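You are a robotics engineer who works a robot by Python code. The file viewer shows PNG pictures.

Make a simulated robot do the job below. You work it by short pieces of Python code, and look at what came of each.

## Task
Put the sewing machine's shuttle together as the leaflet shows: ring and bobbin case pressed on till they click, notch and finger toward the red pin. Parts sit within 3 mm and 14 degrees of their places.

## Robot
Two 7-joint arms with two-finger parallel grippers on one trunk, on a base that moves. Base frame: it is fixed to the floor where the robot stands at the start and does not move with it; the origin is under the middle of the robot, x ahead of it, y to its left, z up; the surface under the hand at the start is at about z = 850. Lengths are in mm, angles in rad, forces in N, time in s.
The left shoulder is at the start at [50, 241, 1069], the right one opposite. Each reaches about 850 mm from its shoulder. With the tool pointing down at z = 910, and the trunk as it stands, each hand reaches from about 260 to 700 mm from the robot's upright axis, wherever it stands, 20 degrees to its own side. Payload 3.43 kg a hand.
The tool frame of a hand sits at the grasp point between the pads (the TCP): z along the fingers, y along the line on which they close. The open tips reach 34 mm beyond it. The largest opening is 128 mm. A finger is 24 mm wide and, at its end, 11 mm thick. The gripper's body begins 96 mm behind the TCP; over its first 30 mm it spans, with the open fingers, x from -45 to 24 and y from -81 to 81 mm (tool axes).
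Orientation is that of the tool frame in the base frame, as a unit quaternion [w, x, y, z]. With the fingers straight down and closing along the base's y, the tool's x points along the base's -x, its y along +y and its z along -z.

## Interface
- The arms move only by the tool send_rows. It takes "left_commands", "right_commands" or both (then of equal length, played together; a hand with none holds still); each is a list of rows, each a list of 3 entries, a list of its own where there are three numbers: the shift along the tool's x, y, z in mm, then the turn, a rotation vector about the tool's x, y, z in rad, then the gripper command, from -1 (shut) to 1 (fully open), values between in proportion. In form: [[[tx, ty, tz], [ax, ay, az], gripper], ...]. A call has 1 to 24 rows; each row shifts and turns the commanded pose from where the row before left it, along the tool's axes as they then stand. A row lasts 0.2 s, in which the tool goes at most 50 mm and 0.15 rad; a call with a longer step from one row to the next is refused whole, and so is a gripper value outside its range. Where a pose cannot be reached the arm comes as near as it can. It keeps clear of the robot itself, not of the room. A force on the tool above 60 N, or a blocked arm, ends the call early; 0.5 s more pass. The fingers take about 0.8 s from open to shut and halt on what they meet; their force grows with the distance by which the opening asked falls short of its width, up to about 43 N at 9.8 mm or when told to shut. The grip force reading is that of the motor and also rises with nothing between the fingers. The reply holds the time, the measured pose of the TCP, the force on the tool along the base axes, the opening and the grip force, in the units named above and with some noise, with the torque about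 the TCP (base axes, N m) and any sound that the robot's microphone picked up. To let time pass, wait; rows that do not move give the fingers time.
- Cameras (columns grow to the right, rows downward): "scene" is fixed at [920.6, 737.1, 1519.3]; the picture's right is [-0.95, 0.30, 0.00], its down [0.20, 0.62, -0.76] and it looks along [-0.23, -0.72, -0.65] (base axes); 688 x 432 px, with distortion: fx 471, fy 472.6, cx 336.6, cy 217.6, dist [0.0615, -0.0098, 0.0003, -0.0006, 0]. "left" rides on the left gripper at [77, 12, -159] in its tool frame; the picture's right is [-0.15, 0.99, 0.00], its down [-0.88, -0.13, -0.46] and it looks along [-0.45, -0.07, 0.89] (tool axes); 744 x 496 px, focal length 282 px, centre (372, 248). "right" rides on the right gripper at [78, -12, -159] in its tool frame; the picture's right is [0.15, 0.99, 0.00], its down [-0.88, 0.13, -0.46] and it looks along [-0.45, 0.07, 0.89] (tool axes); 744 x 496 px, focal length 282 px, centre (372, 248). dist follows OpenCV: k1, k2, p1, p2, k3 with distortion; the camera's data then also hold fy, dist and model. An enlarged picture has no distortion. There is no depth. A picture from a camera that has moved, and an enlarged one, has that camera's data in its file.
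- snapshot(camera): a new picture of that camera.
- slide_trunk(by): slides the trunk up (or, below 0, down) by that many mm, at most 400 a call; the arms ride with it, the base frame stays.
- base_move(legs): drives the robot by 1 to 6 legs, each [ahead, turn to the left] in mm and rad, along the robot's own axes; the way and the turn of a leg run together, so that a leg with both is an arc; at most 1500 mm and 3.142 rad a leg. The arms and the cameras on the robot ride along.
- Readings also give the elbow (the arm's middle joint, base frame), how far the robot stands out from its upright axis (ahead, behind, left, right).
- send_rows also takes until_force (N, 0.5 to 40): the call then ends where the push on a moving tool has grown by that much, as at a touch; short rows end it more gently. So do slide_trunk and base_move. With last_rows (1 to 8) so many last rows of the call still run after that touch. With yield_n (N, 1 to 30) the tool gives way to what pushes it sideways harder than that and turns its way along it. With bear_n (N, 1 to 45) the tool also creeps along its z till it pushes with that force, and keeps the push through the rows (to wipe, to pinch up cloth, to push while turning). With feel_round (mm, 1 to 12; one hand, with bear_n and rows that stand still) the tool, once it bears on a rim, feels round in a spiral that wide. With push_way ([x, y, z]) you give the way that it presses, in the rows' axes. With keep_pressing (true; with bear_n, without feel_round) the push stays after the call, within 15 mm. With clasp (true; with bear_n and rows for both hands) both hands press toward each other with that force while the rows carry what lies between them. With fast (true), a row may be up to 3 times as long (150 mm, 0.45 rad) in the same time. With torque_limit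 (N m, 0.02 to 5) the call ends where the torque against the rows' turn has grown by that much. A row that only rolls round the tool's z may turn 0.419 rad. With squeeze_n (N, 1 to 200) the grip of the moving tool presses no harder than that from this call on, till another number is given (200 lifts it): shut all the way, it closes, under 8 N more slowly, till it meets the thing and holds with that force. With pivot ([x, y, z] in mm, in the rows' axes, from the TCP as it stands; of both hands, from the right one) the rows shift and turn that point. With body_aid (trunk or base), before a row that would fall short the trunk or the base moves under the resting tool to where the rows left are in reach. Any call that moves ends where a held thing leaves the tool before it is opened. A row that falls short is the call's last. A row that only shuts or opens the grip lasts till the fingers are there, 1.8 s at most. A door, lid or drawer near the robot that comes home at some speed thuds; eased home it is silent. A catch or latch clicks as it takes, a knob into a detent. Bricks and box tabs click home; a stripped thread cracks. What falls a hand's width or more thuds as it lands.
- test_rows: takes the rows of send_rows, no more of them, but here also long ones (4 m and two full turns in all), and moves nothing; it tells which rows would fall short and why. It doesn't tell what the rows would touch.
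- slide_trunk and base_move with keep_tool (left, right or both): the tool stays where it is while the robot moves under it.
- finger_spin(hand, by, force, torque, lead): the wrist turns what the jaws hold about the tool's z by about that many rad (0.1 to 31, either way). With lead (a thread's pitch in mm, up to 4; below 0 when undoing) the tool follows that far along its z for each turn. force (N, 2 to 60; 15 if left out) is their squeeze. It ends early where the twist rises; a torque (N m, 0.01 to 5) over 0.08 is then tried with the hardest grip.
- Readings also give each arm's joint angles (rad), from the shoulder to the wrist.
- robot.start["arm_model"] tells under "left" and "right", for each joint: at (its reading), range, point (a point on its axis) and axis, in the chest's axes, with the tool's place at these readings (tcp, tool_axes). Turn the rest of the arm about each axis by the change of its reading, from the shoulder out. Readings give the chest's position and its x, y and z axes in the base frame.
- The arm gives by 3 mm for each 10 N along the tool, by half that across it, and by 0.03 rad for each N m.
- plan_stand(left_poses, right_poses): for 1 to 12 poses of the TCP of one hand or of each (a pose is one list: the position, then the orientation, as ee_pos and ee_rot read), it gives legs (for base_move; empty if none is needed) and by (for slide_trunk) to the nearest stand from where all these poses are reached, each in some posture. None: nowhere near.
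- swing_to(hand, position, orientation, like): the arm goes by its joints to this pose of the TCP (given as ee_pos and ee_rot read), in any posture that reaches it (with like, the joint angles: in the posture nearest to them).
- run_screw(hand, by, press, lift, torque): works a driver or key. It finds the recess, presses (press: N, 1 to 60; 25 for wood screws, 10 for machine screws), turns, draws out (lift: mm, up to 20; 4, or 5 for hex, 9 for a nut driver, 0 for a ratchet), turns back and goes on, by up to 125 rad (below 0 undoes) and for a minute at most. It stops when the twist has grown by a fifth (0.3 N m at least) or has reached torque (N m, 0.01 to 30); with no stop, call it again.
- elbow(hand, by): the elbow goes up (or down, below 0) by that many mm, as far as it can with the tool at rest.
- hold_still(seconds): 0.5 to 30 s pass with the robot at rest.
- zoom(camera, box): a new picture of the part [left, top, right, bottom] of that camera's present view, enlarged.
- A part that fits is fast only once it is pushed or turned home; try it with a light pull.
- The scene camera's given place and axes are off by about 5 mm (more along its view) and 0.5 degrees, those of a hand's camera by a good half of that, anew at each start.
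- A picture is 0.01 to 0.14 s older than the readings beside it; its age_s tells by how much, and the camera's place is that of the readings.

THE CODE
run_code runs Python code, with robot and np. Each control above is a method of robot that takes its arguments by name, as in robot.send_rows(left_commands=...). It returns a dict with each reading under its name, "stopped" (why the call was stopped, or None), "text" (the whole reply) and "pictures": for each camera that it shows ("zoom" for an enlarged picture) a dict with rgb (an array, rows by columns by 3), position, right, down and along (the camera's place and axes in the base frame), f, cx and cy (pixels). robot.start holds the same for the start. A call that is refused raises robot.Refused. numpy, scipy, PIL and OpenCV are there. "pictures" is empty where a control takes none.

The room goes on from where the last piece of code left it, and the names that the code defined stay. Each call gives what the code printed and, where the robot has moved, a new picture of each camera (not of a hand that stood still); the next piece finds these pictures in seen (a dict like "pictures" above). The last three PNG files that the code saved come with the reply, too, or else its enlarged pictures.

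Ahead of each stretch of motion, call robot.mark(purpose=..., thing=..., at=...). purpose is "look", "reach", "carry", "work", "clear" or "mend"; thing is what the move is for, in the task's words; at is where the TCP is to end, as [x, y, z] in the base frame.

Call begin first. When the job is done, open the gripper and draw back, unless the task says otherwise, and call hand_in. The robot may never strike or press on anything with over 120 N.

Request:
begin()

```text
The code runs in /workdir/runs/start0.
time_s: 0.0
left_ee_pos: [425.4, 122.0, 1103.4]
left_ee_rot: [0.0, -0.001, 1.0, 0.0]
left_ft_force: [-0.1, 0.3, -0.8]
left_torque: [-0.01, -0.01, 0.0]
left_gripper_width: 128.0
left_grip_force: 0.1
left_joint angles: [2.042, 0.463, -1.349, 1.489, 1.997, -2.011, 1.175]
left_elbow: [303.1, 363.9, 1203.6]
right_ee_pos: [384.8, -213.0, 1077.8]
right_ee_rot: [0.0, 0.0, 1.0, 0.0]
right_ft_force: [-0.6, -0.2, -0.7]
right_torque: [0.01, 0.02, 0.03]
right_gripper_width: 127.9
right_grip_force: 0.1
right_joint angles: [2.035, 0.792, -1.356, 1.78, -1.098, 2.011, -2.011]
right_elbow: [256.6, -449.0, 1176.4]
trunk travel left (down, up): [-241.0, 160.0]
robot x, y, heading: [0.5, 1.0, -0.002]
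stands out: [469.0, 280.0, 430.0, 515.0]
chest position: [-0.7, 0.3, 1069.1]
chest axes: [[1.0, 0.0, 0.0], [0.0, 1.0, 0.0], [0.0, 0.0, 1.0]]
at 0 s; pictures: scene, right, left
```

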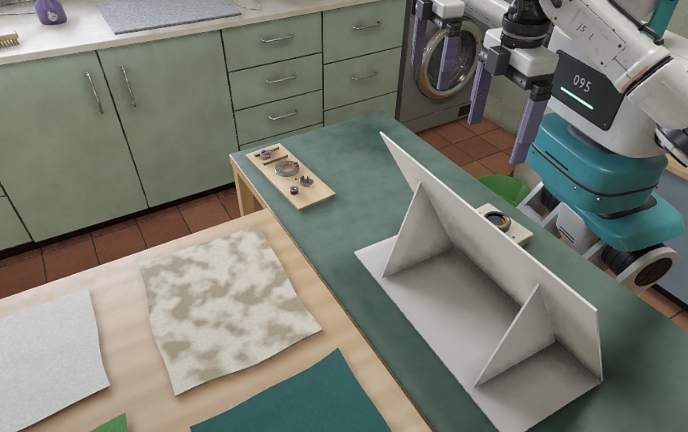

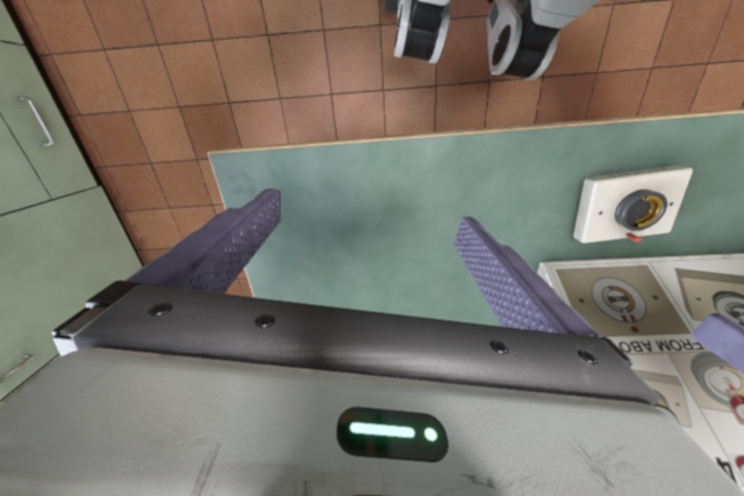

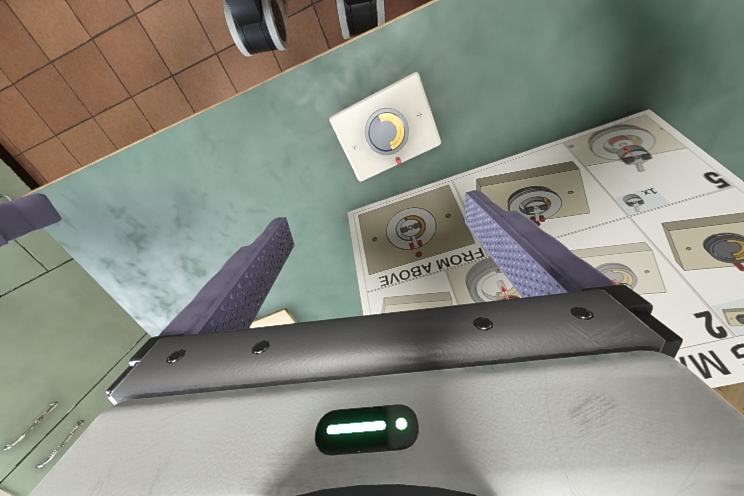

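```python
print(robot.start.keys())
for k,v in robot.start['pictures'].items():
    print(k,{a:b for a,b in v.items() if a!='rgb'})
print(robot.start['arm_model'])
from PIL import Image
def Z(cam,box,name,rot=0):
    r=robot.zoom(camera=cam,box=box)
    p=r['pictures']['zoom']
    im=Image.fromarray(p['rgb'])
    if rot: im=im.rotate(rot,expand=True)
    im.save(name)
    return p
z1=Z('scene',[240,135,345,215],'a.png')
z2=Z('scene',[460,190,545,255],'b.png')
z3=Z('left',[340,100,744,400],'c.png',180)
print({a:b for a,b in z1.items() if a!='rgb'},z1['rgb'].shape)
```

```text
dict_keys(['stopped', 'text', 'time_s', 'left_ee_pos', 'left_ee_rot', 'left_ft_force', 'left_torque', 'left_gripper_width', 'left_grip_force', 'left_joint angles', 'left_elbow', 'right_ee_pos', 'right_ee_rot', 'right_ft_force', 'right_torque', 'right_gripper_width', 'right_grip_force', 'right_joint angles', 'right_elbow', 'trunk travel left (down, up)', 'robot x, y, heading', 'stands out', 'chest position', 'chest axes', 'pictures', 'arm_model'])
scene {'position': array([ 920.6,  737.1, 1519.3]), 'right': array([-0.9527,  0.304 ,  0.    ]), 'down': array([ 0.1983,  0.6216, -0.7578]), 'along': array([-0.2304, -0.722 , -0.6524]), 'f': 471.0, 'cx': 336.6, 'cy': 217.6, 'fy': 472.6, 'dist': array([ 0.0615, -0.0098,  0.0003, -0.0006,  0.    ]), 'model': 'radial', 'age_s': 0.124}
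right {'position': array([ 308.5, -223.7, 1236.2]), 'right': array([-0.147 ,  0.9891, -0.0011]), 'down': array([0.8807, 0.1314, 0.4551]), 'along': array([ 0.4503,  0.0659, -0.8905]), 'f': 282.3, 'cx': 372.0, 'cy': 248.0, 'age_s': 0.111}
left {'position': array([ 347.2,  132.4, 1260.4]), 'right': array([ 0.1442,  0.9895, -0.0019]), 'down': array([ 0.8813, -0.1275,  0.4551]), 'along': array([ 0.4501, -0.0674, -0.8905]), 'f': 282.3, 'cx': 372.0, 'cy': 248.0, 'age_s': 0.099}
{'left': {'at': [2.04256, 0.46164, -1.34844, 1.48964, 1.99701, -2.0101, 1.17478], 'range': [[-1.15192, 2.96706], [-0.40143, 2.56563], [-2.56563, 2.56563], [0.03491, 2.51327], [-2.86234, 2.86234], [-2.00713, 2.00713], [-3.00197, 3.00197]], 'point': [[50.0, 176.8, 0.0], [50.0, 241.2, 0.0], [124.2, 282.6, 37.8], [303.0, 361.8, 134.0], [352.0, 292.0, 182.4], [423.5, 121.8, 269.2], [423.5, 121.7, 214.2]], 'axis': [[0.0, -1.0, 0.0], [-0.4545, 0.0, 0.8907], [-0.7975, -0.4454, -0.4069], [0.5308, -0.1974, -0.8242], [-0.3505, 0.8343, -0.4256], [-0.9221, -0.3871, 0.0005], [0.0004, 0.0005, 1.0]], 'slides': [False, False, False, False, False, False, False], 'tcp': [423.4, 121.6, 33.2], 'tool_axes': [[-1.0, -0.0014, 0.0004], [-0.0014, 1.0, -0.0005], [-0.0004, -0.0005, -1.0]]}, 'right': {'at': [2.03505, 0.79186, -1.35664, 1.77971, -1.09851, 2.00992, -2.0101], 'range': [[-1.15192, 2.96706], [-0.40143, 2.56563], [-2.56563, 2.56563], [0.03491, 2.51327], [-2.86234, 2.86234], [-2.00713, 2.00713], [-3.00197, 3.00197]], 'point': [[50.0, -176.7, 0.0], [50.0, -241.1, 0.0], [108.4, -307.3, 29.3], [255.2, -448.1, 107.6], [306.7, -380.5, 156.6], [385.2, -213.4, 243.4], [385.2, -213.4, 188.4]], 'axis': [[0.0, -1.0, 0.0], [0.4478, 0.0, -0.8941], [0.6281, -0.7117, 0.3146], [-0.5729, -0.1493, 0.8059], [0.3849, 0.8191, 0.4254], [-0.905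, 0.4253, 0.0], [0.0001, 0.0002, -1.0]], 'slides': [False, False, False, False, False, False, False], 'tcp': [385.2, -213.4, 7.4], 'tool_axes': [[-1.0, 0.0, -0.0001], [0.0, 1.0, 0.0002], [0.0001, 0.0002, -1.0]]}}
{'position': array([ 920.6,  737.1, 1519.3]), 'right': array([-0.9527,  0.304 ,  0.    ]), 'down': array([ 0.1983,  0.6216, -0.7578]), 'along': array([-0.2304, -0.722 , -0.6524]), 'f': 2563.4, 'cx': 583.3, 'cy': 446.9, 'age_s': 0.124} (433, 688, 3)
at 0 s; pictures: a.png, b.png, c.png
```

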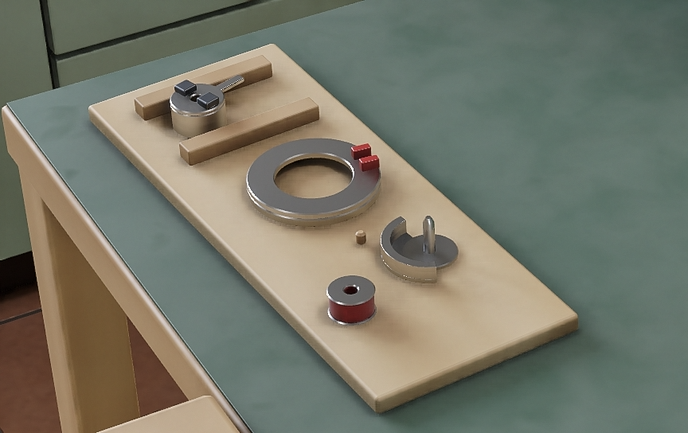

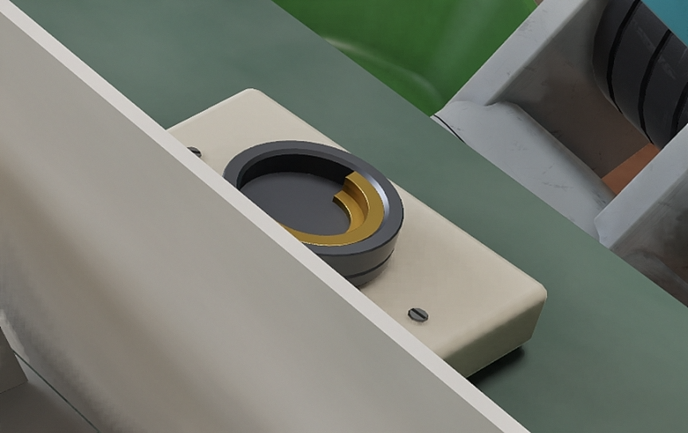

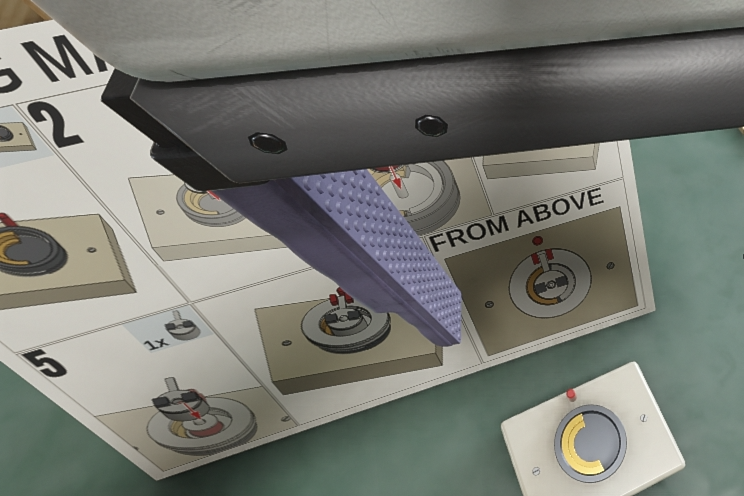

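```python
z4=Z('left',[320,60,460,190],'a.png',180)
z5=Z('left',[350,175,490,300],'b.png',180)
z6=Z('right',[520,240,744,496],'c.png',180)
```

```text
at 0 s; pictures: a.png, b.png, c.png
```

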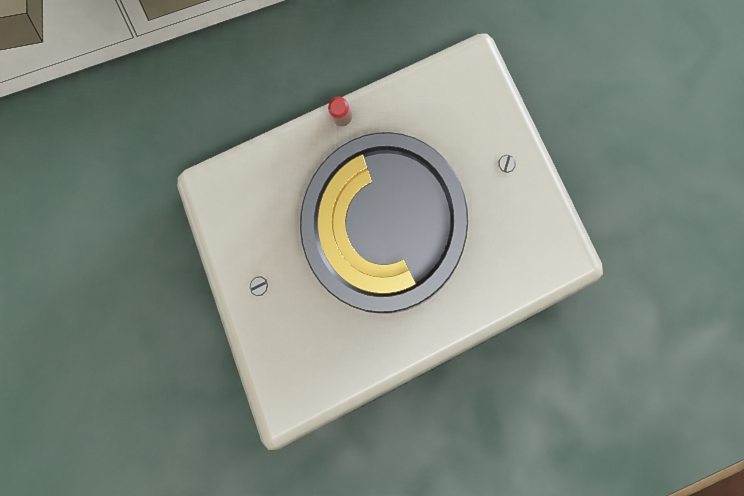

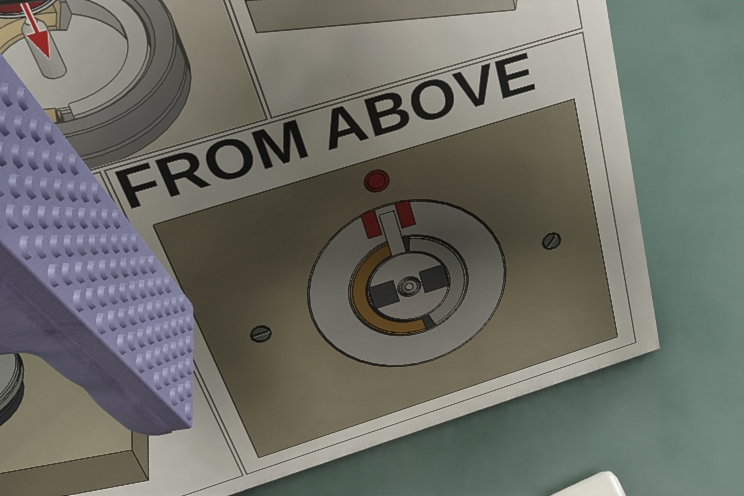

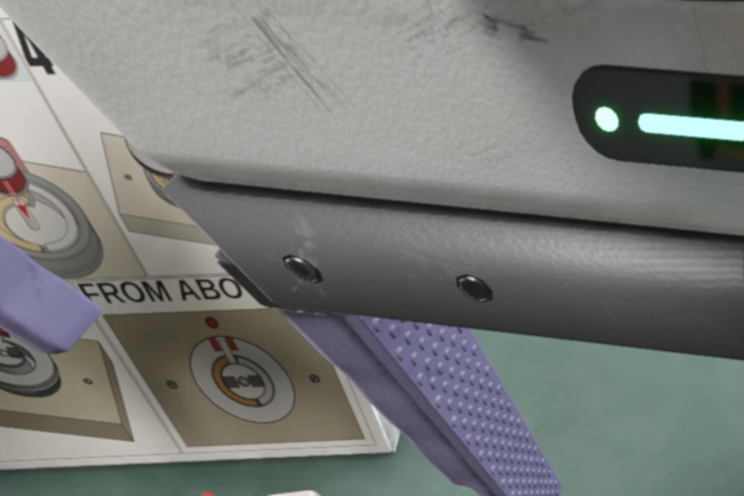

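```python
z7=Z('scene',[250,140,290,168],'a.png')
z8=Z('scene',[268,155,308,183],'b.png')
z9=Z('scene',[282,170,322,198],'c.png')
```

```text
at 0 s; pictures: a.png, b.png, c.png
```

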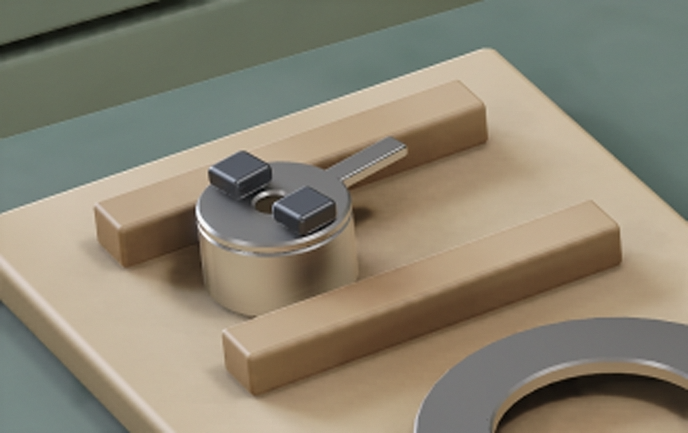

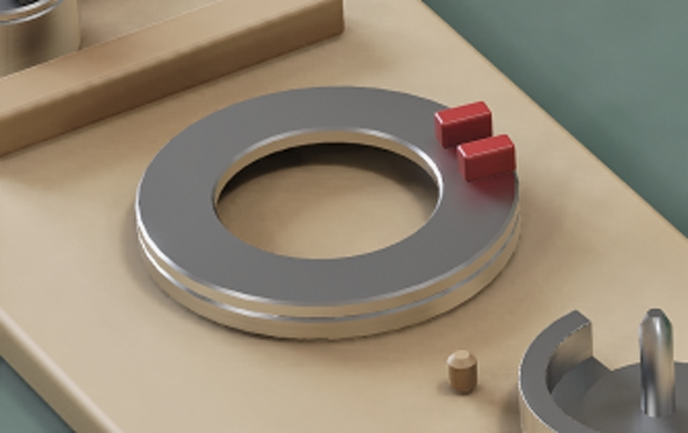

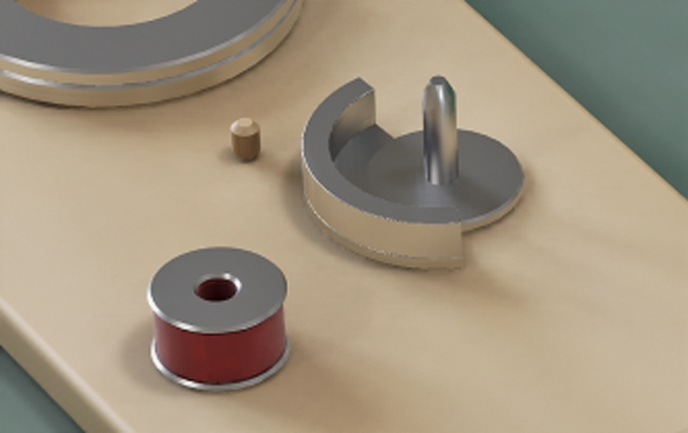

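```python
import cv2
from scipy.spatial.transform import Rotation as Rot
np.set_printoptions(precision=2,suppress=True,linewidth=150)
def ray(p,u,v):
    if 'dist' in p:
        K=np.array([[p['f'],0,p['cx']],[0,p['fy'],p['cy']],[0,0,1]])
        x,y=cv2.undistortPoints(np.array([[[u,v]]],float),K,np.array(p['dist']))[0,0]
    else:
        x=(u-p['cx'])/p['f']; y=(v-p['cy'])/p['f']
    d=x*np.array(p['right'])+y*np.array(p['down'])+np.array(p['along'])
    return np.array(p['position'],float),d/np.linalg.norm(d)
def bp(p,u,v,z):
    o,d=ray(p,u,v); return o+d*(z-o[2])/d[2]
def proj(p,X):
    X=np.atleast_2d(X)-np.array(p['position'])
    x=X@np.array(p['right']); y=X@np.array(p['down']); z=X@np.array(p['along'])
    return np.stack([p['cx']+p['f']*x/z,p['cy']+p.get('fy',p['f'])*y/z],1)
def tri(*obs):
    A=np.zeros((3,3));b=np.zeros(3);rs=[]
    for p,u,v in obs:
        o,d=ray(p,u,v);M=np.eye(3)-np.outer(d,d);A+=M;b+=M@o;rs.append((o,M))
    X=np.linalg.solve(A,b)
    return X,[round(float(np.linalg.norm(M@(X-o))),2) for o,M in rs]
P0=robot.start['pictures']
print('board corners',[bp(z1,u,v,860) for u,v in [(90,107),(272,44),(579,317),(377,402)]])
print('case',bp(z7,270,203,880),'ring',bp(z8,328,194,870),'hook',bp(z9,441,178,863),'bobbin',bp(z9,217,287,873))
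print('housing',bp(z4,743-384,495-222,890),'pin',bp(z4,743-338,495-106,890))
print('screw',tri((z4,743-259,495-286),(z2,418,315)),tri((z4,743-507,495-163),(z2,192,152)))
print('leaflet top',[bp(P0['scene'],u,v,1060) for u,v in [(381,132),(597,309)]])
print('leaflet base',[bp(P0['scene'],u,v,852) for u,v in [(355,252),(602,381)]])
print('leaflet bottom',[bp(P0['left'],u,v,852) for u,v in [(348,212),(650,110)]])
print('table',[bp(P0['scene'],u,v,850) for u,v in [(230,154),(384,111),(688,312),(432,431)]])
z10=Z('right',[560,150,710,250],'a.png',180)
z11=Z('left',[560,100,744,225],'b.png',180)
z12=Z('left',[560,200,744,400],'c.png',180)
```

```text
board corners [array([ 832.97, -293.72,  860.  ]), array([ 740.26, -321.92,  860.  ]), array([664.13, -72.54, 860.  ]), array([758.44, -44.16, 860.  ])]
case [ 788.63 -255.23  880.  ] ring [ 749.11 -193.    870.  ] hook [ 712.85 -132.36  863.  ] bobbin [ 754.03 -103.24  873.  ]
housing [379.51 144.89 890.  ] pin [417.41 155.75 890.  ]
screw (array([370.24, 186.14, 870.63]), [3.3, 3.3]) (array([396.04,  99.17, 870.63]), [3.18, 3.18])
leaflet top [array([ 603.5 ,   19.14, 1060.  ]), array([ 511.03,  483.84, 1060.  ])]
leaflet base [array([681.82, 110.01, 852.  ]), array([415.02, 483.89, 852.  ])]
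leaflet bottom [array([487.35,  74.15, 852.  ]), array([406.28, 487.5 , 852.  ])]
table [array([ 869.17, -324.59,  850.  ]), array([ 406.09, -417.05,  850.  ]), array([181.96, 417.59, 850.  ]), array([695.73, 477.09, 850.  ])]
at 0 s; pictures: a.png, b.png, c.png
```

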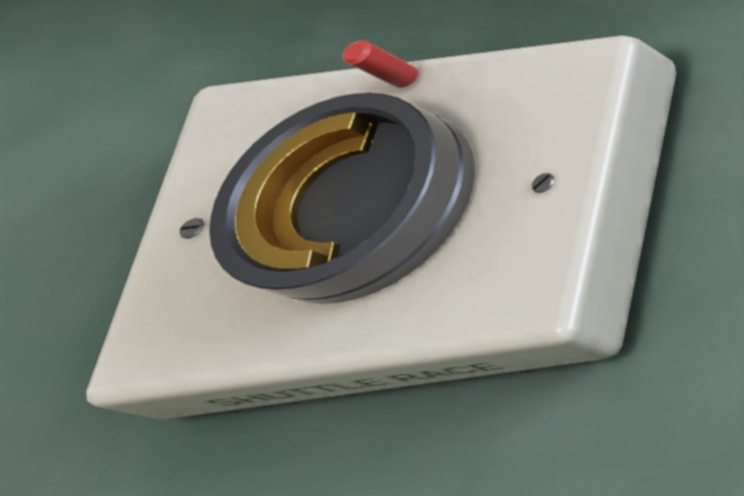

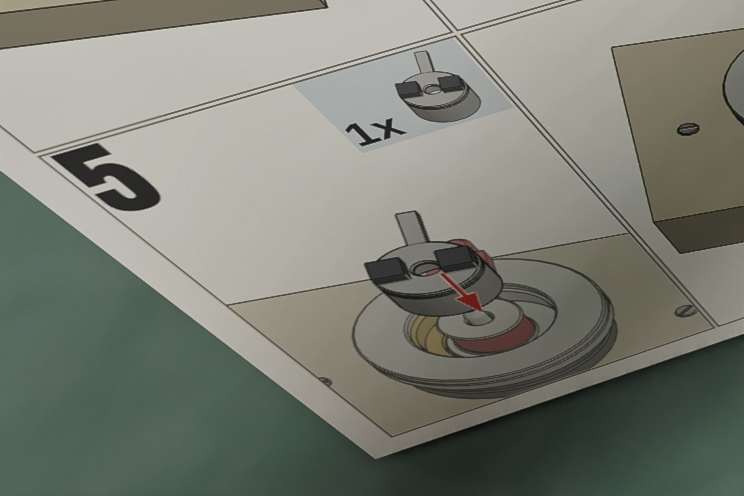

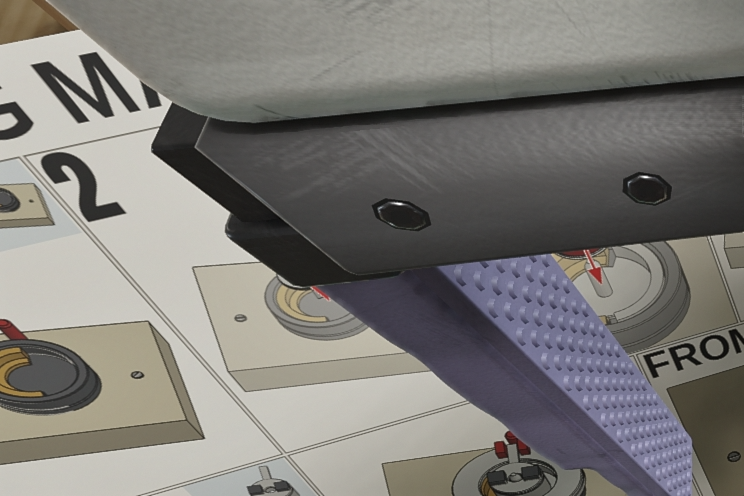

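```python
S=P0['scene']
b0=bp(P0['left'],348,212,853); b1=bp(P0['left'],650,110,853)
lat=(b1-b0)/np.linalg.norm(b1-b0)
for (u,v),b in (((381,132),b0),):
    o,d=ray(S,u,v); t=(b-o)@lat/(d@lat); print('top',o+t*d)
    zt=(o+t*d)[2]
print(bp(S,597,309,zt))
def ang(a,b): return np.degrees(np.arctan2(b[1]-a[1],b[0]-a[0]))
print('case finger',ang(bp(z7,336,170,878),bp(z7,400,143,878)))
print('ring notch',ang(bp(z8,328,194,870),bp(z8,474,154,870)))
print('hook ends',ang(bp(z9,360,78,872),bp(z9,461,222,872)),bp(z9,360,78,872),bp(z9,461,222,872))
print('table edge L',bp(P0['left'],40,188,850),bp(P0['left'],436,1,850),'R',bp(P0['right'],209,153,850),bp(P0['right'],743,112,850))
print('wheels',tri((P0['left'],262,30),(P0['right'],525,50)),tri((P0['left'],360,15),(P0['right'],525,50)),tri((P0['left'],262,30),(P0['right'],425,35)))
def Rdown(yaw_deg):
    return Rot.from_euler('z',yaw_deg,degrees=True).as_matrix()@np.diag([-1.,1,-1])
def quat(R):
    q=Rot.from_matrix(R).as_quat(); return [float(q[3]),float(q[0]),float(q[1]),float(q[2])]
def q2R(q): return Rot.from_quat([q[1],q[2],q[3],q[0]]).as_matrix()
poses=[[789,-255,905]+quat(Rdown(16)),[789,-255,980]+quat(Rdown(16)),[754,-103,900]+quat(Rdown(0)),[380,145,920]+quat(Rdown(196)),[380,145,980]+quat(Rdown(16))]
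print(robot.plan_stand(right_poses=poses)['text'])
Z('scene',[440,0,688,300],'a.png');
```

```text
top [ 641.22  104.54 1114.63]
[ 559.74  513.97 1114.63]
case finger -157.56454123529753
ring notch -171.23588730276404
hook ends 97.18397300396887 [ 720.74 -148.73  872.  ] [ 715.74 -109.    872.  ]
table edge L [ 386.03 -369.25  850.  ] [255.42 217.87 850.  ] R [ 396.92 -427.14  850.  ] [250.4  228.98 850.  ]
wheels (array([217.25, -16.25, 740.77]), [9.7, 9.7]) (array([144.92, 129.87, 394.16]), [8.16, 8.16]) (array([ 142.78, -118.38,  382.24]), [1.58, 1.58])
legs: [[0.0, -0.785], [106.1, 0.0], [0.0, 1.833]]
by: 100.0
at 0 s; pictures: scene, a.png
```

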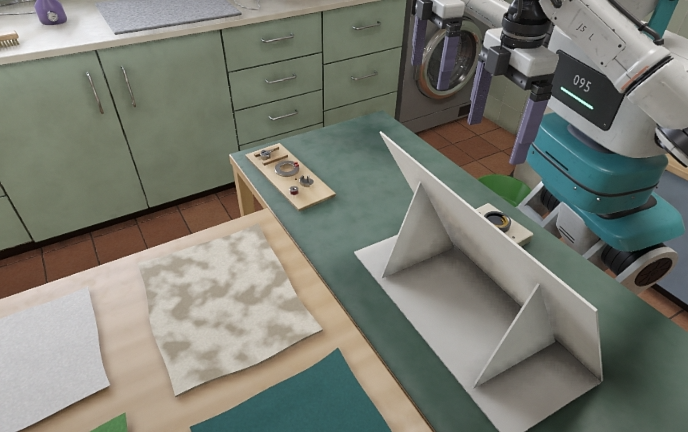

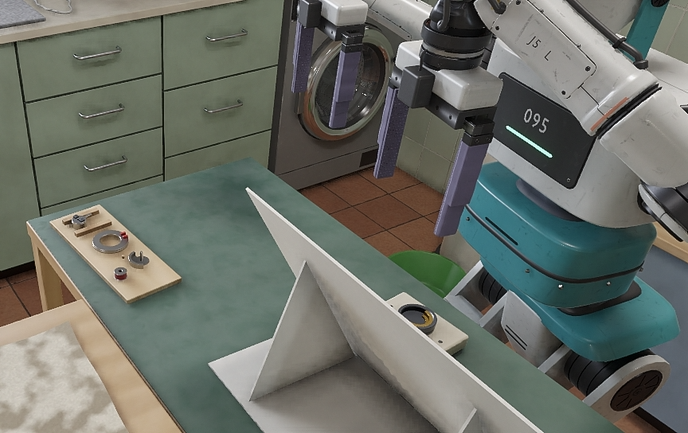

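```python
zb=Z('scene',[480,80,688,300],'a.png')
im=zb['rgb'].copy()
def poly(im,p,pts,col,closed=True,th=1):
    uv=proj(p,np.array(pts,float)); cv2.polylines(im,[np.round(uv*16).astype(np.int32)],closed,col,th,cv2.LINE_AA,4)
for z,col in ((900,(255,0,0)),(800,(255,255,0)),(700,(255,0,255))):
    poly(im,zb,[[120,-130,z],[120,130,z],[-100,130,z],[-100,-130,z]],col)
    poly(im,zb,[[0,0,z],[160,0,z]],col)
Image.fromarray(im).save('a.png')
AM=robot.start['arm_model']
def fk(hand,q):
    m=AM[hand]; T=np.eye(4); pts=[];axs=[]
    for i in range(7):
        a=np.array(m['axis'][i]);a=a/np.linalg.norm(a);p=np.array(m['point'][i])
        pts.append(T[:3,:3]@p+T[:3,3]);axs.append(T[:3,:3]@a)
        R=Rot.from_rotvec(a*(q[i]-m['at'][i])).as_matrix();M=np.eye(4);M[:3,:3]=R;M[:3,3]=p-R@p;T=T@M
    return T[:3,:3]@np.array(m['tcp'])+T[:3,3],T[:3,:3]@np.array(m['tool_axes']).T,np.array(pts),np.array(axs)
def ik(hand,P,R,q0,chest,it=60):
    cp,cR=chest; P=cR.T@(np.array(P)-cp);R=cR.T@R;q=np.array(q0,float);rg=np.array(AM[hand]['range'])
    for k in range(it):
        p,r,pts,axs=fk(hand,q)
        e=np.r_[(P-p)/300,Rot.from_matrix(R@r.T).as_rotvec()]
        J=np.vstack([np.cross(axs,p-pts).T/300,axs.T])
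        Jp=J.T@np.linalg.inv(J@J.T+1e-3*np.eye(6))
        s=(q-rg.mean(1))/(rg[:,1]-rg[:,0])*2
        dq=Jp@e+((np.eye(7)-Jp@J)@(-0.1*s**5) if k<it-10 else 0)
        dq*=min(1,0.3/np.abs(dq).max()); q=np.clip(q+dq,rg[:,0],rg[:,1])
    p,r,pts,axs=fk(hand,q)
    return q,np.linalg.norm(P-p),np.linalg.norm(Rot.from_matrix(R@r.T).as_rotvec()),cR@pts[3]+cp
def Rz(d): return Rot.from_euler('z',d,degrees=True).as_matrix()
def sim(chest,way,q,hand='right'):
    for (a,ya),(b,yb) in zip(way[:-1],way[1:]):
        worst=0
        for t in np.linspace(0,1,9)[1:]:
            q,ep,er,el=ik(hand,np.array(a)*(1-t)+np.array(b)*t,Rdown(ya*(1-t)+yb*t),q,chest,25); worst=max(worst,ep+100*er)
        print(b,yb,q,round(worst,1),el.round())
    return q
chest=(np.array([85,23,1169.]),Rz(30))
st=chest[0]+chest[1]@np.array([385,-213,8])
for y0,y1 in ((10,196),(-80,106),(100,16),(-170,16),(10,-164),(10,-70)):
    print('--',y0,y1)
    sim(chest,[(st,30),([789,-255,970],y0),([789,-255,905],y0),([789,-255,970],y0),([380,145,970],y1),([380,145,915],y1)],AM['right']['at'])
```

```text
-- 10 196
[789, -255, 970] 10 [ 1.73  1.2  -1.69  1.04 -1.54  1.63 -2.96] 0.0 [ 501. -341. 1188.]
[789, -255, 905] 10 [ 1.5   1.21 -1.57  1.04 -1.56  1.51 -2.96] 0.0 [ 502. -341. 1160.]
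[789, -255, 970] 10 [ 1.67  1.2  -1.59  1.04 -1.58  1.65 -2.96] 0.0 [ 502. -341. 1182.]
[380, 145, 970] 196 [ 1.47  0.37 -1.35  2.12 -1.56  1.78 -3.  ] 130.2 [ 551.  -94. 1144.]
[380, 145, 915] 196 [ 1.63  0.39 -1.69  2.12 -1.58  1.46 -3.  ] 131.0 [ 553.  -99. 1184.]
-- -80 106
[789, -255, 970] -80 [ 1.75  1.2  -1.71  1.04 -1.53  1.62 -1.39] 0.0 [ 501. -341. 1189.]
[789, -255, 905] -80 [ 1.51  1.21 -1.57  1.04 -1.56  1.5  -1.39] 0.0 [ 502. -341. 1161.]
[789, -255, 970] -80 [ 1.67  1.2  -1.59  1.04 -1.58  1.65 -1.39] 0.0 [ 502. -341. 1182.]
[380, 145, 970] 106 [ 1.76  0.39 -1.62  2.11 -1.41  1.5  -2.76] 0.0 [ 549. -103. 1224.]
[380, 145, 915] 106 [ 1.7   0.38 -1.76  2.12 -1.54  1.39 -2.74] 0.0 [ 551.  -97. 1204.]
-- 100 16
[789, -255, 970] 100 [ 1.67  1.21 -1.58  1.05 -1.58  1.65 -3.  ] 153.2 [ 501. -342. 1181.]
[789, -255, 905] 100 [ 1.5   1.21 -1.56  1.05 -1.56  1.51 -3.  ] 153.0 [ 501. -342. 1160.]
[789, -255, 970] 100 [ 1.67  1.21 -1.59  1.04 -1.58  1.65 -3.  ] 153.1 [ 501. -341. 1182.]
[380, 145, 970] 16 [ 1.83  0.39 -1.68  2.11 -1.37  1.44 -1.2 ] 107.8 [ 545. -104. 1242.]
[380, 145, 915] 16 [ 1.74  0.37 -1.79  2.12 -1.52  1.35 -1.17] 0.0 [ 549.  -95. 1215.]
-- -170 16
[789, -255, 970] -170 [ 1.75  1.2  -1.72  1.04 -1.53  1.62  0.18] 0.0 [ 501. -341. 1190.]
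[789, -255, 905] -170 [ 1.51  1.21 -1.57  1.04 -1.56  1.5   0.18] 0.0 [ 502. -341. 1161.]
[789, -255, 970] -170 [ 1.67  1.2  -1.59  1.04 -1.58  1.65  0.18] 0.0 [ 502. -341. 1182.]
[380, 145, 970] 16 [ 1.81  0.39 -1.67  2.11 -1.38  1.45 -1.19] 0.0 [ 546. -103. 1238.]
[380, 145, 915] 16 [ 1.74  0.37 -1.79  2.12 -1.52  1.35 -1.17] 0.0 [ 549.  -95. 1215.]
-- 10 -164
[789, -255, 970] 10 [ 1.73  1.2  -1.69  1.04 -1.54  1.63 -2.96] 0.0 [ 501. -341. 1188.]
[789, -255, 905] 10 [ 1.5   1.21 -1.57  1.04 -1.56  1.51 -2.96] 0.0 [ 502. -341. 1160.]
[789, -255, 970] 10 [ 1.67  1.2  -1.59  1.04 -1.58  1.65 -2.96] 0.0 [ 502. -341. 1182.]
[380, 145, 970] -164 [ 1.86  0.38 -1.71  2.11 -1.36  1.41  1.94] 0.0 [ 543. -104. 1250.]
[380, 145, 915] -164 [ 1.75  0.37 -1.8   2.12 -1.51  1.34  1.97] 0.0 [ 548.  -95. 1218.]
-- 10 -70
[789, -255, 970] 10 [ 1.73  1.2  -1.69  1.04 -1.54  1.63 -2.96] 0.0 [ 501. -341. 1188.]
[789, -255, 905] 10 [ 1.5   1.21 -1.57  1.04 -1.56  1.51 -2.96] 0.0 [ 502. -341. 1160.]
[789, -255, 970] 10 [ 1.67  1.2  -1.59  1.04 -1.58  1.65 -2.96] 0.0 [ 502. -341. 1182.]
[380, 145, 970] -70 [ 1.84  0.39 -1.69  2.11 -1.37  1.43  0.3 ] 0.0 [ 545. -104. 1245.]
[380, 145, 915] -70 [ 1.74  0.37 -1.79  2.12 -1.52  1.35  0.33] 0.0 [ 549.  -95. 1215.]
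at 0 s; pictures: a.png
```

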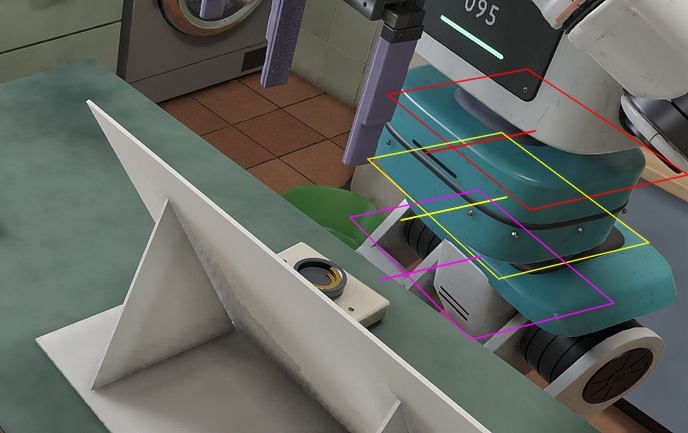

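```python
for i in range(3):
    r=robot.snapshot(camera='right'); p=r['pictures']['right']; print(r.keys(),p['position'],p['along']*1000)
for z in (z4,z5,z10,z6): print(z['position'],z['along']*1000,z['f'])
print('bucket',bp(S,505,188,280),'counter',bp(S,670,165,850))
# race measurements from the three start views
print('pin top',tri((z4,743-338,495-106),(z10,743-357,495-53)))
print('screwL',tri((z4,743-259,495-286),(z10,743-191,495-228)),'screwR',tri((z4,743-507,495-163),(z10,743-543,495-183)))
print('race top c',tri((z4,743-384,495-222),(z10,743-322,495-191)))
```

```text
dict_keys(['stopped', 'text', 'taken', 'pictures']) [ 308.5 -223.7 1236.2] [ 450.3   65.9 -890.5]
dict_keys(['stopped', 'text', 'taken', 'pictures']) [ 308.5 -223.7 1236.2] [ 450.3   65.9 -890.5]
dict_keys(['stopped', 'text', 'taken', 'pictures']) [ 308.5 -223.7 1236.2] [ 450.3   65.9 -890.5]
[ 347.2  132.4 1260.4] [ 450.1  -67.4 -890.5] 1077.2
[ 347.2  132.4 1260.4] [ 450.1  -67.4 -890.5] 1120.2
[ 308.5 -223.7 1236.2] [ 450.3   65.9 -890.5] 1400.3
[ 308.5 -223.7 1236.2] [ 450.3   65.9 -890.5] 547.0
bucket [-268.93 -599.45  280.  ] counter [-146.48   56.47  850.  ]
pin top (array([417.23, 155.76, 890.08]), [0.16, 0.16])
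screwL (array([367.54, 187.91, 873.89]), [0.09, 0.09]) screwR (array([393.49, 101.65, 873.13]), [0.01, 0.01])
race top c (array([379.65, 144.99, 887.36]), [0.09, 0.09])
at 0 s; pictures: none, as the robot has not moved
```

```python
robot.mark(purpose="reach",thing="shuttle hook",at=[525,31,1178])
r=robot.slide_trunk(by=100); print(r['stopped'],r['chest position'],r['stands out'])
r=robot.base_move(legs=[[86,0.52]]); print(r['text'])
last=r
```

```text
None [0.5, -0.1, 1171.1] [469.0, 280.0, 430.0, 515.0]
time_s: 3.9
left_ee_pos: [388.7, 337.0, 1203.5]
left_ee_rot: [0.001, -0.257, 0.966, 0.0]
left_ft_force: [0.9, 0.1, -0.3]
left_torque: [0.01, -0.01, 0.0]
left_gripper_width: 128.0
left_grip_force: 0.0
left_joint angles: [2.037, 0.463, -1.344, 1.494, 1.993, -2.011, 1.178]
left_elbow: [164.1, 488.0, 1302.5]
right_ee_pos: [521.6, 27.4, 1175.5]
right_ee_rot: [0.0, -0.258, 0.966, 0.0]
right_ft_force: [-0.8, -0.9, 0.5]
right_torque: [0.01, 0.01, 0.01]
right_gripper_width: 127.9
right_grip_force: 0.1
right_joint angles: [2.03, 0.794, -1.354, 1.784, -1.101, 2.009, -2.009]
right_elbow: [525.4, -238.6, 1278.0]
trunk travel left (down, up): [-342.0, 59.0]
robot x, y, heading: [82.5, 19.8, 0.521]
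stands out: [468.0, 280.0, 430.0, 515.0]
chest position: [81.3, 21.7, 1171.2]
chest axes: [[0.8681, 0.4964, 0.0001], [-0.4964, 0.8681, -0.0001], [-0.0001, 0.0, 1.0]]
at 4 s; pictures: scene, right, left
```

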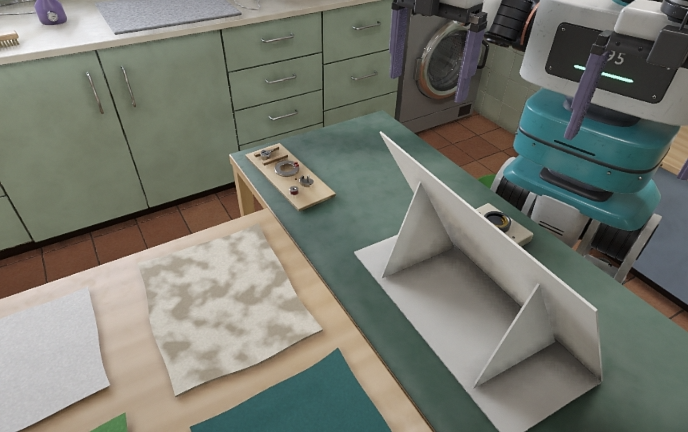

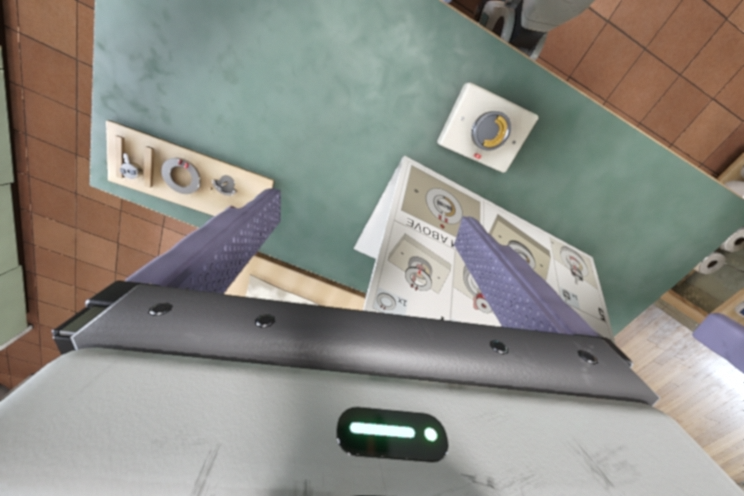

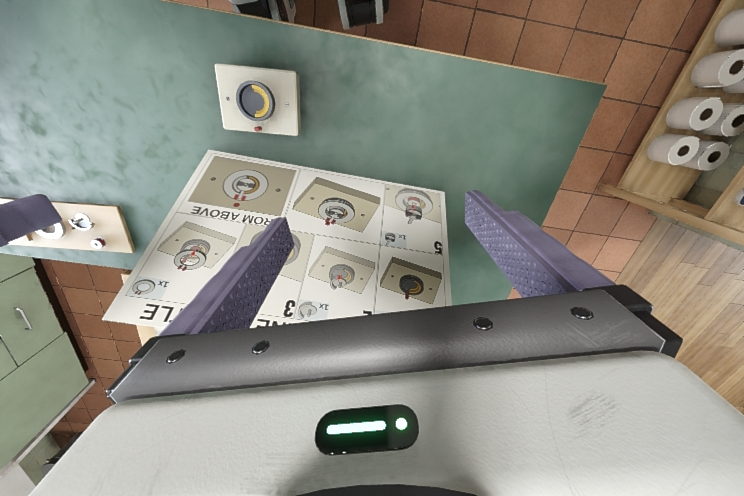

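```python
P1=dict(seen)
Z('left',[270,190,470,330],'a.png',180)
Z('left',[95,190,300,335],'b.png',180)
Z('right',[355,215,525,335],'c.png',180);
```

```text
at 4 s; pictures: a.png, b.png, c.png
```

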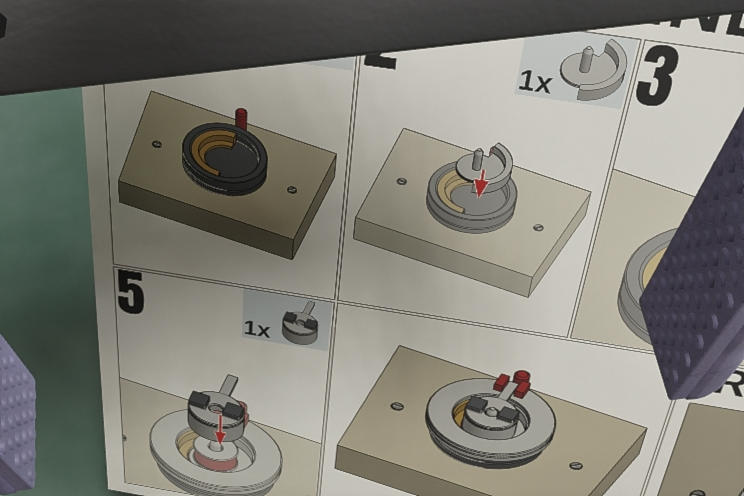

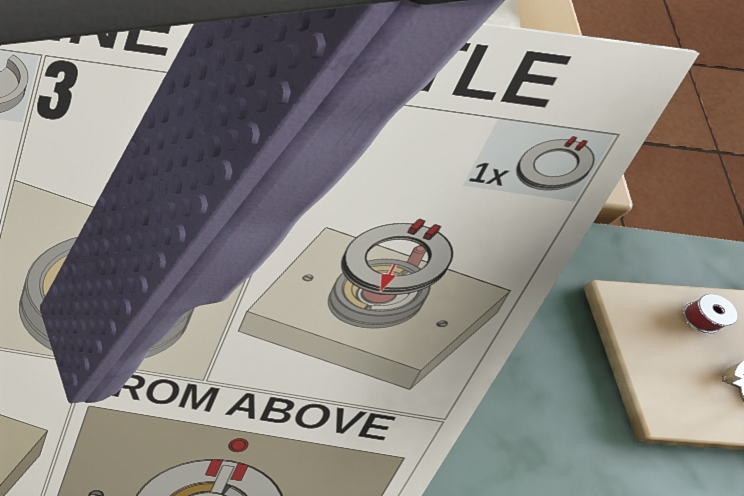

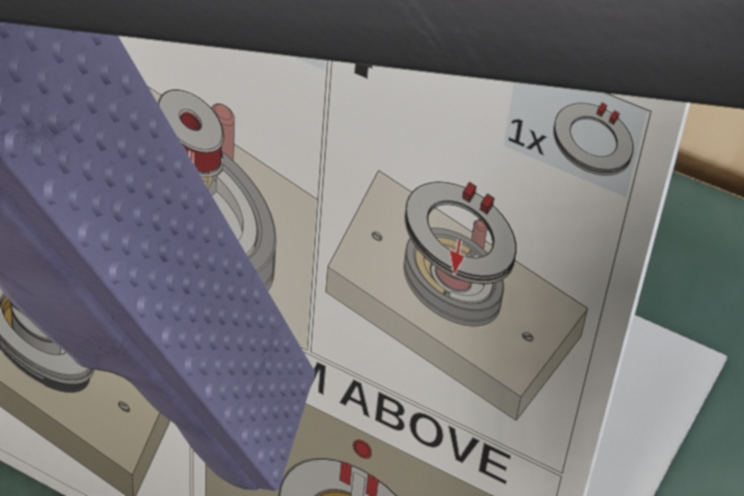

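```python
y1=Z('right',[105,130,255,220],'a.png')
y2=Z('left',[30,195,154,265],'b.png')
y3=Z('left',[195,58,319,141],'c.png')
y4=robot.zoom(camera='right',box=[428,88,552,171])['pictures']['zoom']
```

```text
at 4 s; pictures: a.png, b.png, c.png
```

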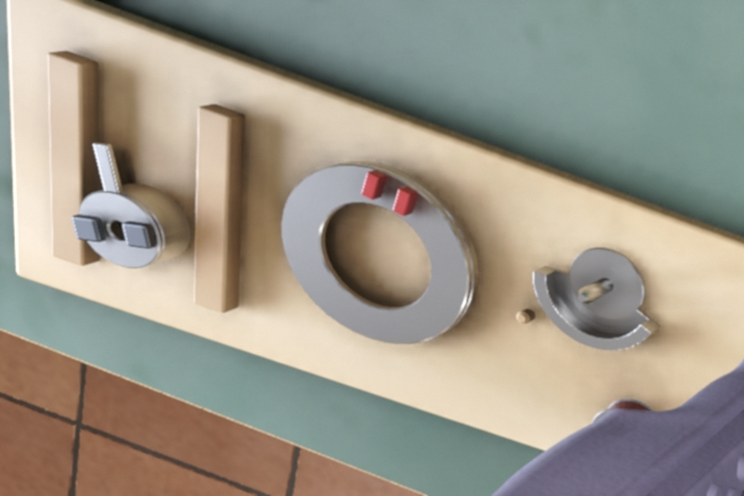

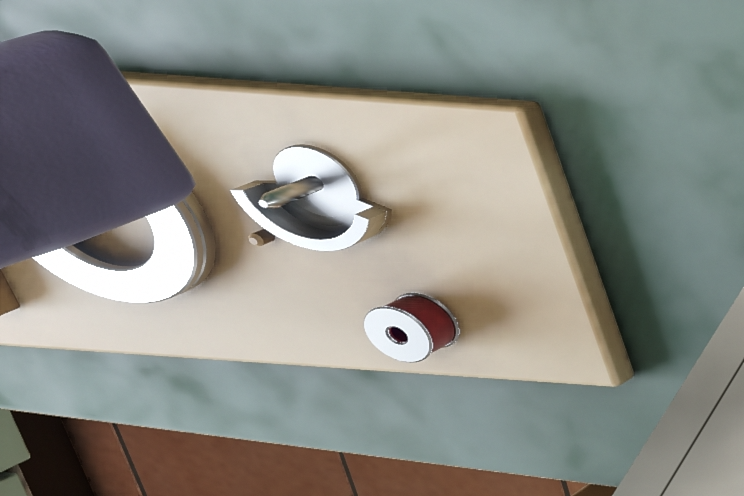

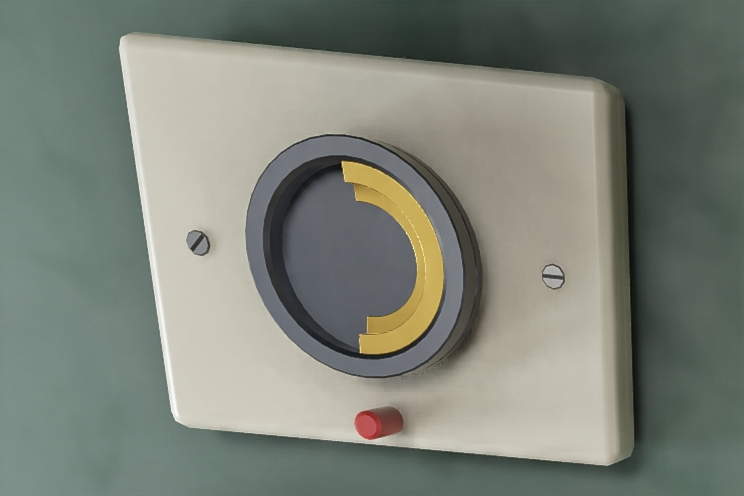

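```python
Image.fromarray(y4['rgb']).save('a.png')
print('pin',bp(y3,368,425,890),'screws',bp(y3,197,242,873.5),bp(y3,553,276,873.5))
print('post top',tri((y1,582,295),(y2,263,203),(z9,438,80)),tri((y1,582,295),(y2,263,203)))
print('wall end A outer top',tri((y1,532,272),(y2,231,191),(z9,360,78)))
print('wall end B outer top',tri((y1,649,334),(y2,369,220),(z9,461,222)))
print('peg',tri((y1,521,317),(y2,254,240),(z9,243,122)))
print('bobbin top',tri((y2,397,334),(z9,217,287)))
print('case hole',tri((y1,115,230),(z7,270,203)))
print('finger tip',tri((y1,100,144),(z7,399,143)))
print('ring c',tri((y1,375,254),(z8,328,194)))
print('lugs',tri((y1,371,185),(z8,463,110)),tri((y1,402,202),(z8,486,144)))
print('board corner',tri((y1,16,273),(z7,-30,222)),tri((y2,522,108),(z1,577,317)),tri((y2,617,385),(z1,377,402)))
```

```text
pin [414.77 156.56 890.  ] screws [391.  102.2 873.5] [365.34 188.73 873.5 ]
post top (array([ 708.32, -140.3 ,  870.19]), [1.14, 3.58, 4.4]) (array([ 709.54, -140.65,  865.34]), [1.08, 1.08])
wall end A outer top (array([ 716.4 , -159.47,  859.43]), [1.03, 3.86, 4.06])
wall end B outer top (array([ 711.28, -118.76,  859.76]), [1.23, 4.02, 4.08])
peg (array([ 735.26, -157.09,  856.44]), [1.16, 4.15, 4.56])
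bobbin top (array([ 750.62, -112.48,  860.87]), [4.13, 4.13])
case hole (array([ 785.45, -270.72,  868.28]), [1.78, 1.78])
finger tip (array([ 761.45, -283.73,  867.01]), [1.94, 1.94])
ring c (array([ 745.5 , -203.97,  860.3 ]), [2.18, 2.18])
lugs (array([ 721.29, -211.35,  866.15]), [2.5, 2.5]) (array([ 720.18, -201.23,  866.16]), [2.36, 2.36])
board corner (array([ 830.82, -300.25,  855.01]), [2.02, 2.02]) (array([659.81, -82.74, 847.08]), [3.93, 3.93]) (array([755.03, -53.  , 847.92]), [3.7, 3.7])
at 4 s; pictures: a.png
```

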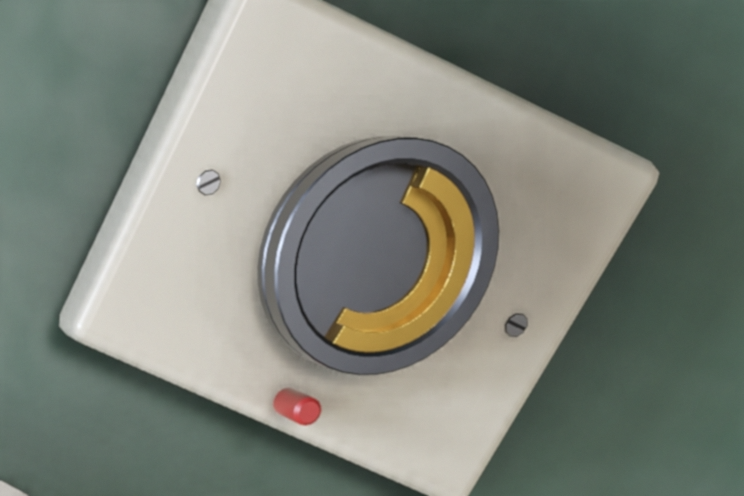

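```python
from scipy.interpolate import PchipInterpolator, CubicSpline
CMD={h:[np.array(last[h+'_ee_pos'],float),q2R(last[h+'_ee_rot']),1.0] for h in ('left','right')}
def g_of(w): return float(np.clip(w/64-1,-1,1))
def rows_from(hand,poses,commit=True):
    p,R,g=CMD[hand]; rows=[]
    for p2,R2,g2 in poses:
        rows.append([[float(x) for x in R.T@(np.array(p2)-p)],[float(x) for x in Rot.from_matrix(R.T@R2).as_rotvec()],float(g2)])
        p,R,g=np.array(p2,float),R2,g2
    if commit: CMD[hand]=[p,R,g]
    return rows
def ease(n,a=0.25):
    t=(np.arange(n)+.5)/n; v=np.minimum(1,np.minimum(t,1-t)/a); return np.cumsum(v)/v.sum()
def path(hand,pts,R1=None,g1=None,n=12,rotvec=None,rspan=(0,1),gspan=(0,1)):
    p0,R0,g0=CMD[hand]; P=np.array([p0]+[np.array(x,float) for x in pts])
    s=np.r_[0,np.cumsum(np.linalg.norm(np.diff(P,axis=0),axis=1)+1e-6)]; s/=s[-1]
    f=PchipInterpolator(s,P)
    if rotvec is None: rotvec=np.zeros(3) if R1 is None else Rot.from_matrix(R1@R0.T).as_rotvec()
    rest=np.zeros(3) if R1 is None else Rot.from_matrix(R1@(Rot.from_rotvec(rotvec).as_matrix()@R0).T).as_rotvec()
    if g1 is None: g1=g0
    out=[]
    for t in ease(n):
        a=np.clip((t-rspan[0])/(rspan[1]-rspan[0]),0,1); b=np.clip((t-gspan[0])/(gspan[1]-gspan[0]),0,1)
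        out.append((f(min(t,1)),Rot.from_rotvec(rest*a).as_matrix()@Rot.from_rotvec(np.array(rotvec)*a).as_matrix()@R0,g0+(g1-g0)*b))
    return out
def mx(rows): return max(np.linalg.norm(r[0]) for r in rows),max(np.linalg.norm(r[1]) for r in rows)
def yaw_of(R): return np.degrees(np.arctan2(-R[1,0],-R[0,0]))
def show(r,h='right'):
    R=q2R(r[h+'_ee_rot'])
    print('stopped',r['stopped'],'pos',r[h+'_ee_pos'],'cmd',CMD[h][0],'yaw %.1f'%yaw_of(R),'z',R[:,2]*1000,'F',r[h+'_ft_force'],'T',r[h+'_torque'],'w',r[h+'_gripper_width'],'gf',r[h+'_grip_force'],'q',r[h+'_joint angles'])
    for l in r['text'].split('\n'):
        if not l.startswith(('left_','right_','time_s','trunk travel','robot x','stands out','chest')): print('  >',l)
RL=Rdown(25)@Rot.from_euler('x',40,degrees=True).as_matrix()
print(RL)
PL=np.array([240,420,1070])-RL@np.array([77,12,-159]); print(PL)
lp=path('left',[[362,365,1080],PL],RL,g_of(20),n=14)
rp=path('right',[[570,-90,1150],[680,-138,1030],[708,-139,965]],Rdown(7),g_of(30),n=14)
lr=rows_from('left',lp,False); rr=rows_from('right',rp,False)
print(mx(lr),mx(rr)); print(np.array([p[0] for p in rp]))
print(robot.test_rows(left_commands=lr,right_commands=rr)['text'])
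chest=(np.array(last['chest position']),np.array(last['chest axes']).T)
q=last['left_joint angles']
for p,R,g in lp[1::3]:
    q,ep,er,el=ik('left',p,R,q,chest,25); print(q,round(ep,1),round(er,3),el)
```

```text
[[-0.91 -0.32  0.27]
 [-0.42  0.69 -0.58]
 [ 0.   -0.64 -0.77]]
[356.86 351.58 955.91]
(np.float64(24.594742183801593), np.float64(0.06645279909103044)) (np.float64(39.31489378215605), np.float64(0.03781937600634329))
[[ 522.9    21.53 1175.44]
 [ 527.13    4.2  1174.65]
 [ 535.17  -23.31 1171.47]
 [ 548.32  -57.06 1164.01]
 [ 563.32  -82.55 1154.33]
 [ 580.81  -98.87 1142.19]
 [ 603.55 -112.84 1122.29]
 [ 628.99 -124.55 1096.43]
 [ 653.98 -133.1  1067.31]
 [ 675.36 -137.6  1037.59]
 [ 691.47 -138.55 1007.79]
 [ 701.18 -138.9   984.43]
 [ 706.37 -138.99  969.89]
 [ 708.   -139.    965.  ]]
every row is in reach
[ 2.13  0.53 -1.51  1.55  2.09 -1.87  1.12] 0.0 0.0 [ 138.94  493.85 1319.31]
[ 2.    0.77 -1.51  1.77  2.07 -1.66  1.06] 0.0 0.0 [  90.87  537.78 1269.57]
[ 1.77  0.97 -1.48  1.92  2.02 -1.44  0.93] 0.0 0.0 [  46.6   561.25 1210.48]
[ 1.48  1.09 -1.44  1.97  2.   -1.21  0.73] 0.0 0.0 [  11.45  566.29 1159.79]
[ 1.32  1.11 -1.38  1.96  2.   -1.12  0.63] 0.0 0.0 [   1.68  564.63 1136.73]
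at 4 s; pictures: scene
```

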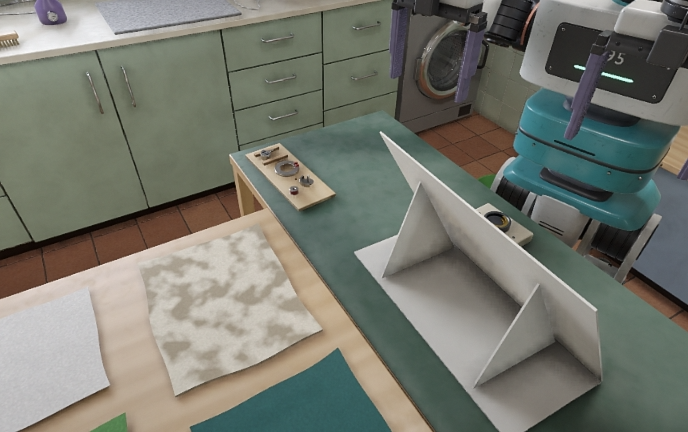

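```python
f128a=robot.zoom(camera='right',box=[200,170,324,253])['pictures']['zoom']
f128b=robot.zoom(camera='right',box=[420,195,544,278])['pictures']['zoom']
robot.mark(purpose="reach",thing="shuttle hook",at=[708,-139,965])
r=robot.send_rows(left_commands=rows_from('left',lp),right_commands=rows_from('right',rp)); show(r); show(r,'left'); last=r
LOG=[r]
Image.fromarray(f128a['rgb']).save('a.png');Image.fromarray(f128b['rgb']).save('b.png')
```

```text
stopped None pos [706.8, -139.6, 965.9] cmd [ 708. -139.  965.] yaw 6.8 z [    2.       0.12 -1000.  ] F [1.0, 0.1, -0.1] T [0.02, 0.01, -0.01] w 28.4 gf 0.0 q [1.922, 1.211, -1.932, 1.55, -1.45, 1.541, -2.424]
  > left joints allow a turn about the tool's z of: [3.665, -2.443]
  > right joints allow a turn about the tool's z of: [5.411, -0.524]
stopped None pos [357.3, 351.2, 954.3] cmd [356.86 351.58 955.91] yaw 25.0 z [ 268.17 -583.22 -766.77] F [0.2, -0.4, 0.2] T [0.01, -0.06, 0.03] w 18.9 gf 0.1 q [1.428, 1.121, -1.515, 1.963, 2.046, -1.079, 0.606]
  > left joints allow a turn about the tool's z of: [3.665, -2.443]
  > right joints allow a turn about the tool's z of: [5.411, -0.524]
at 8 s; pictures: scene, right, left, a.png, b.png
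```

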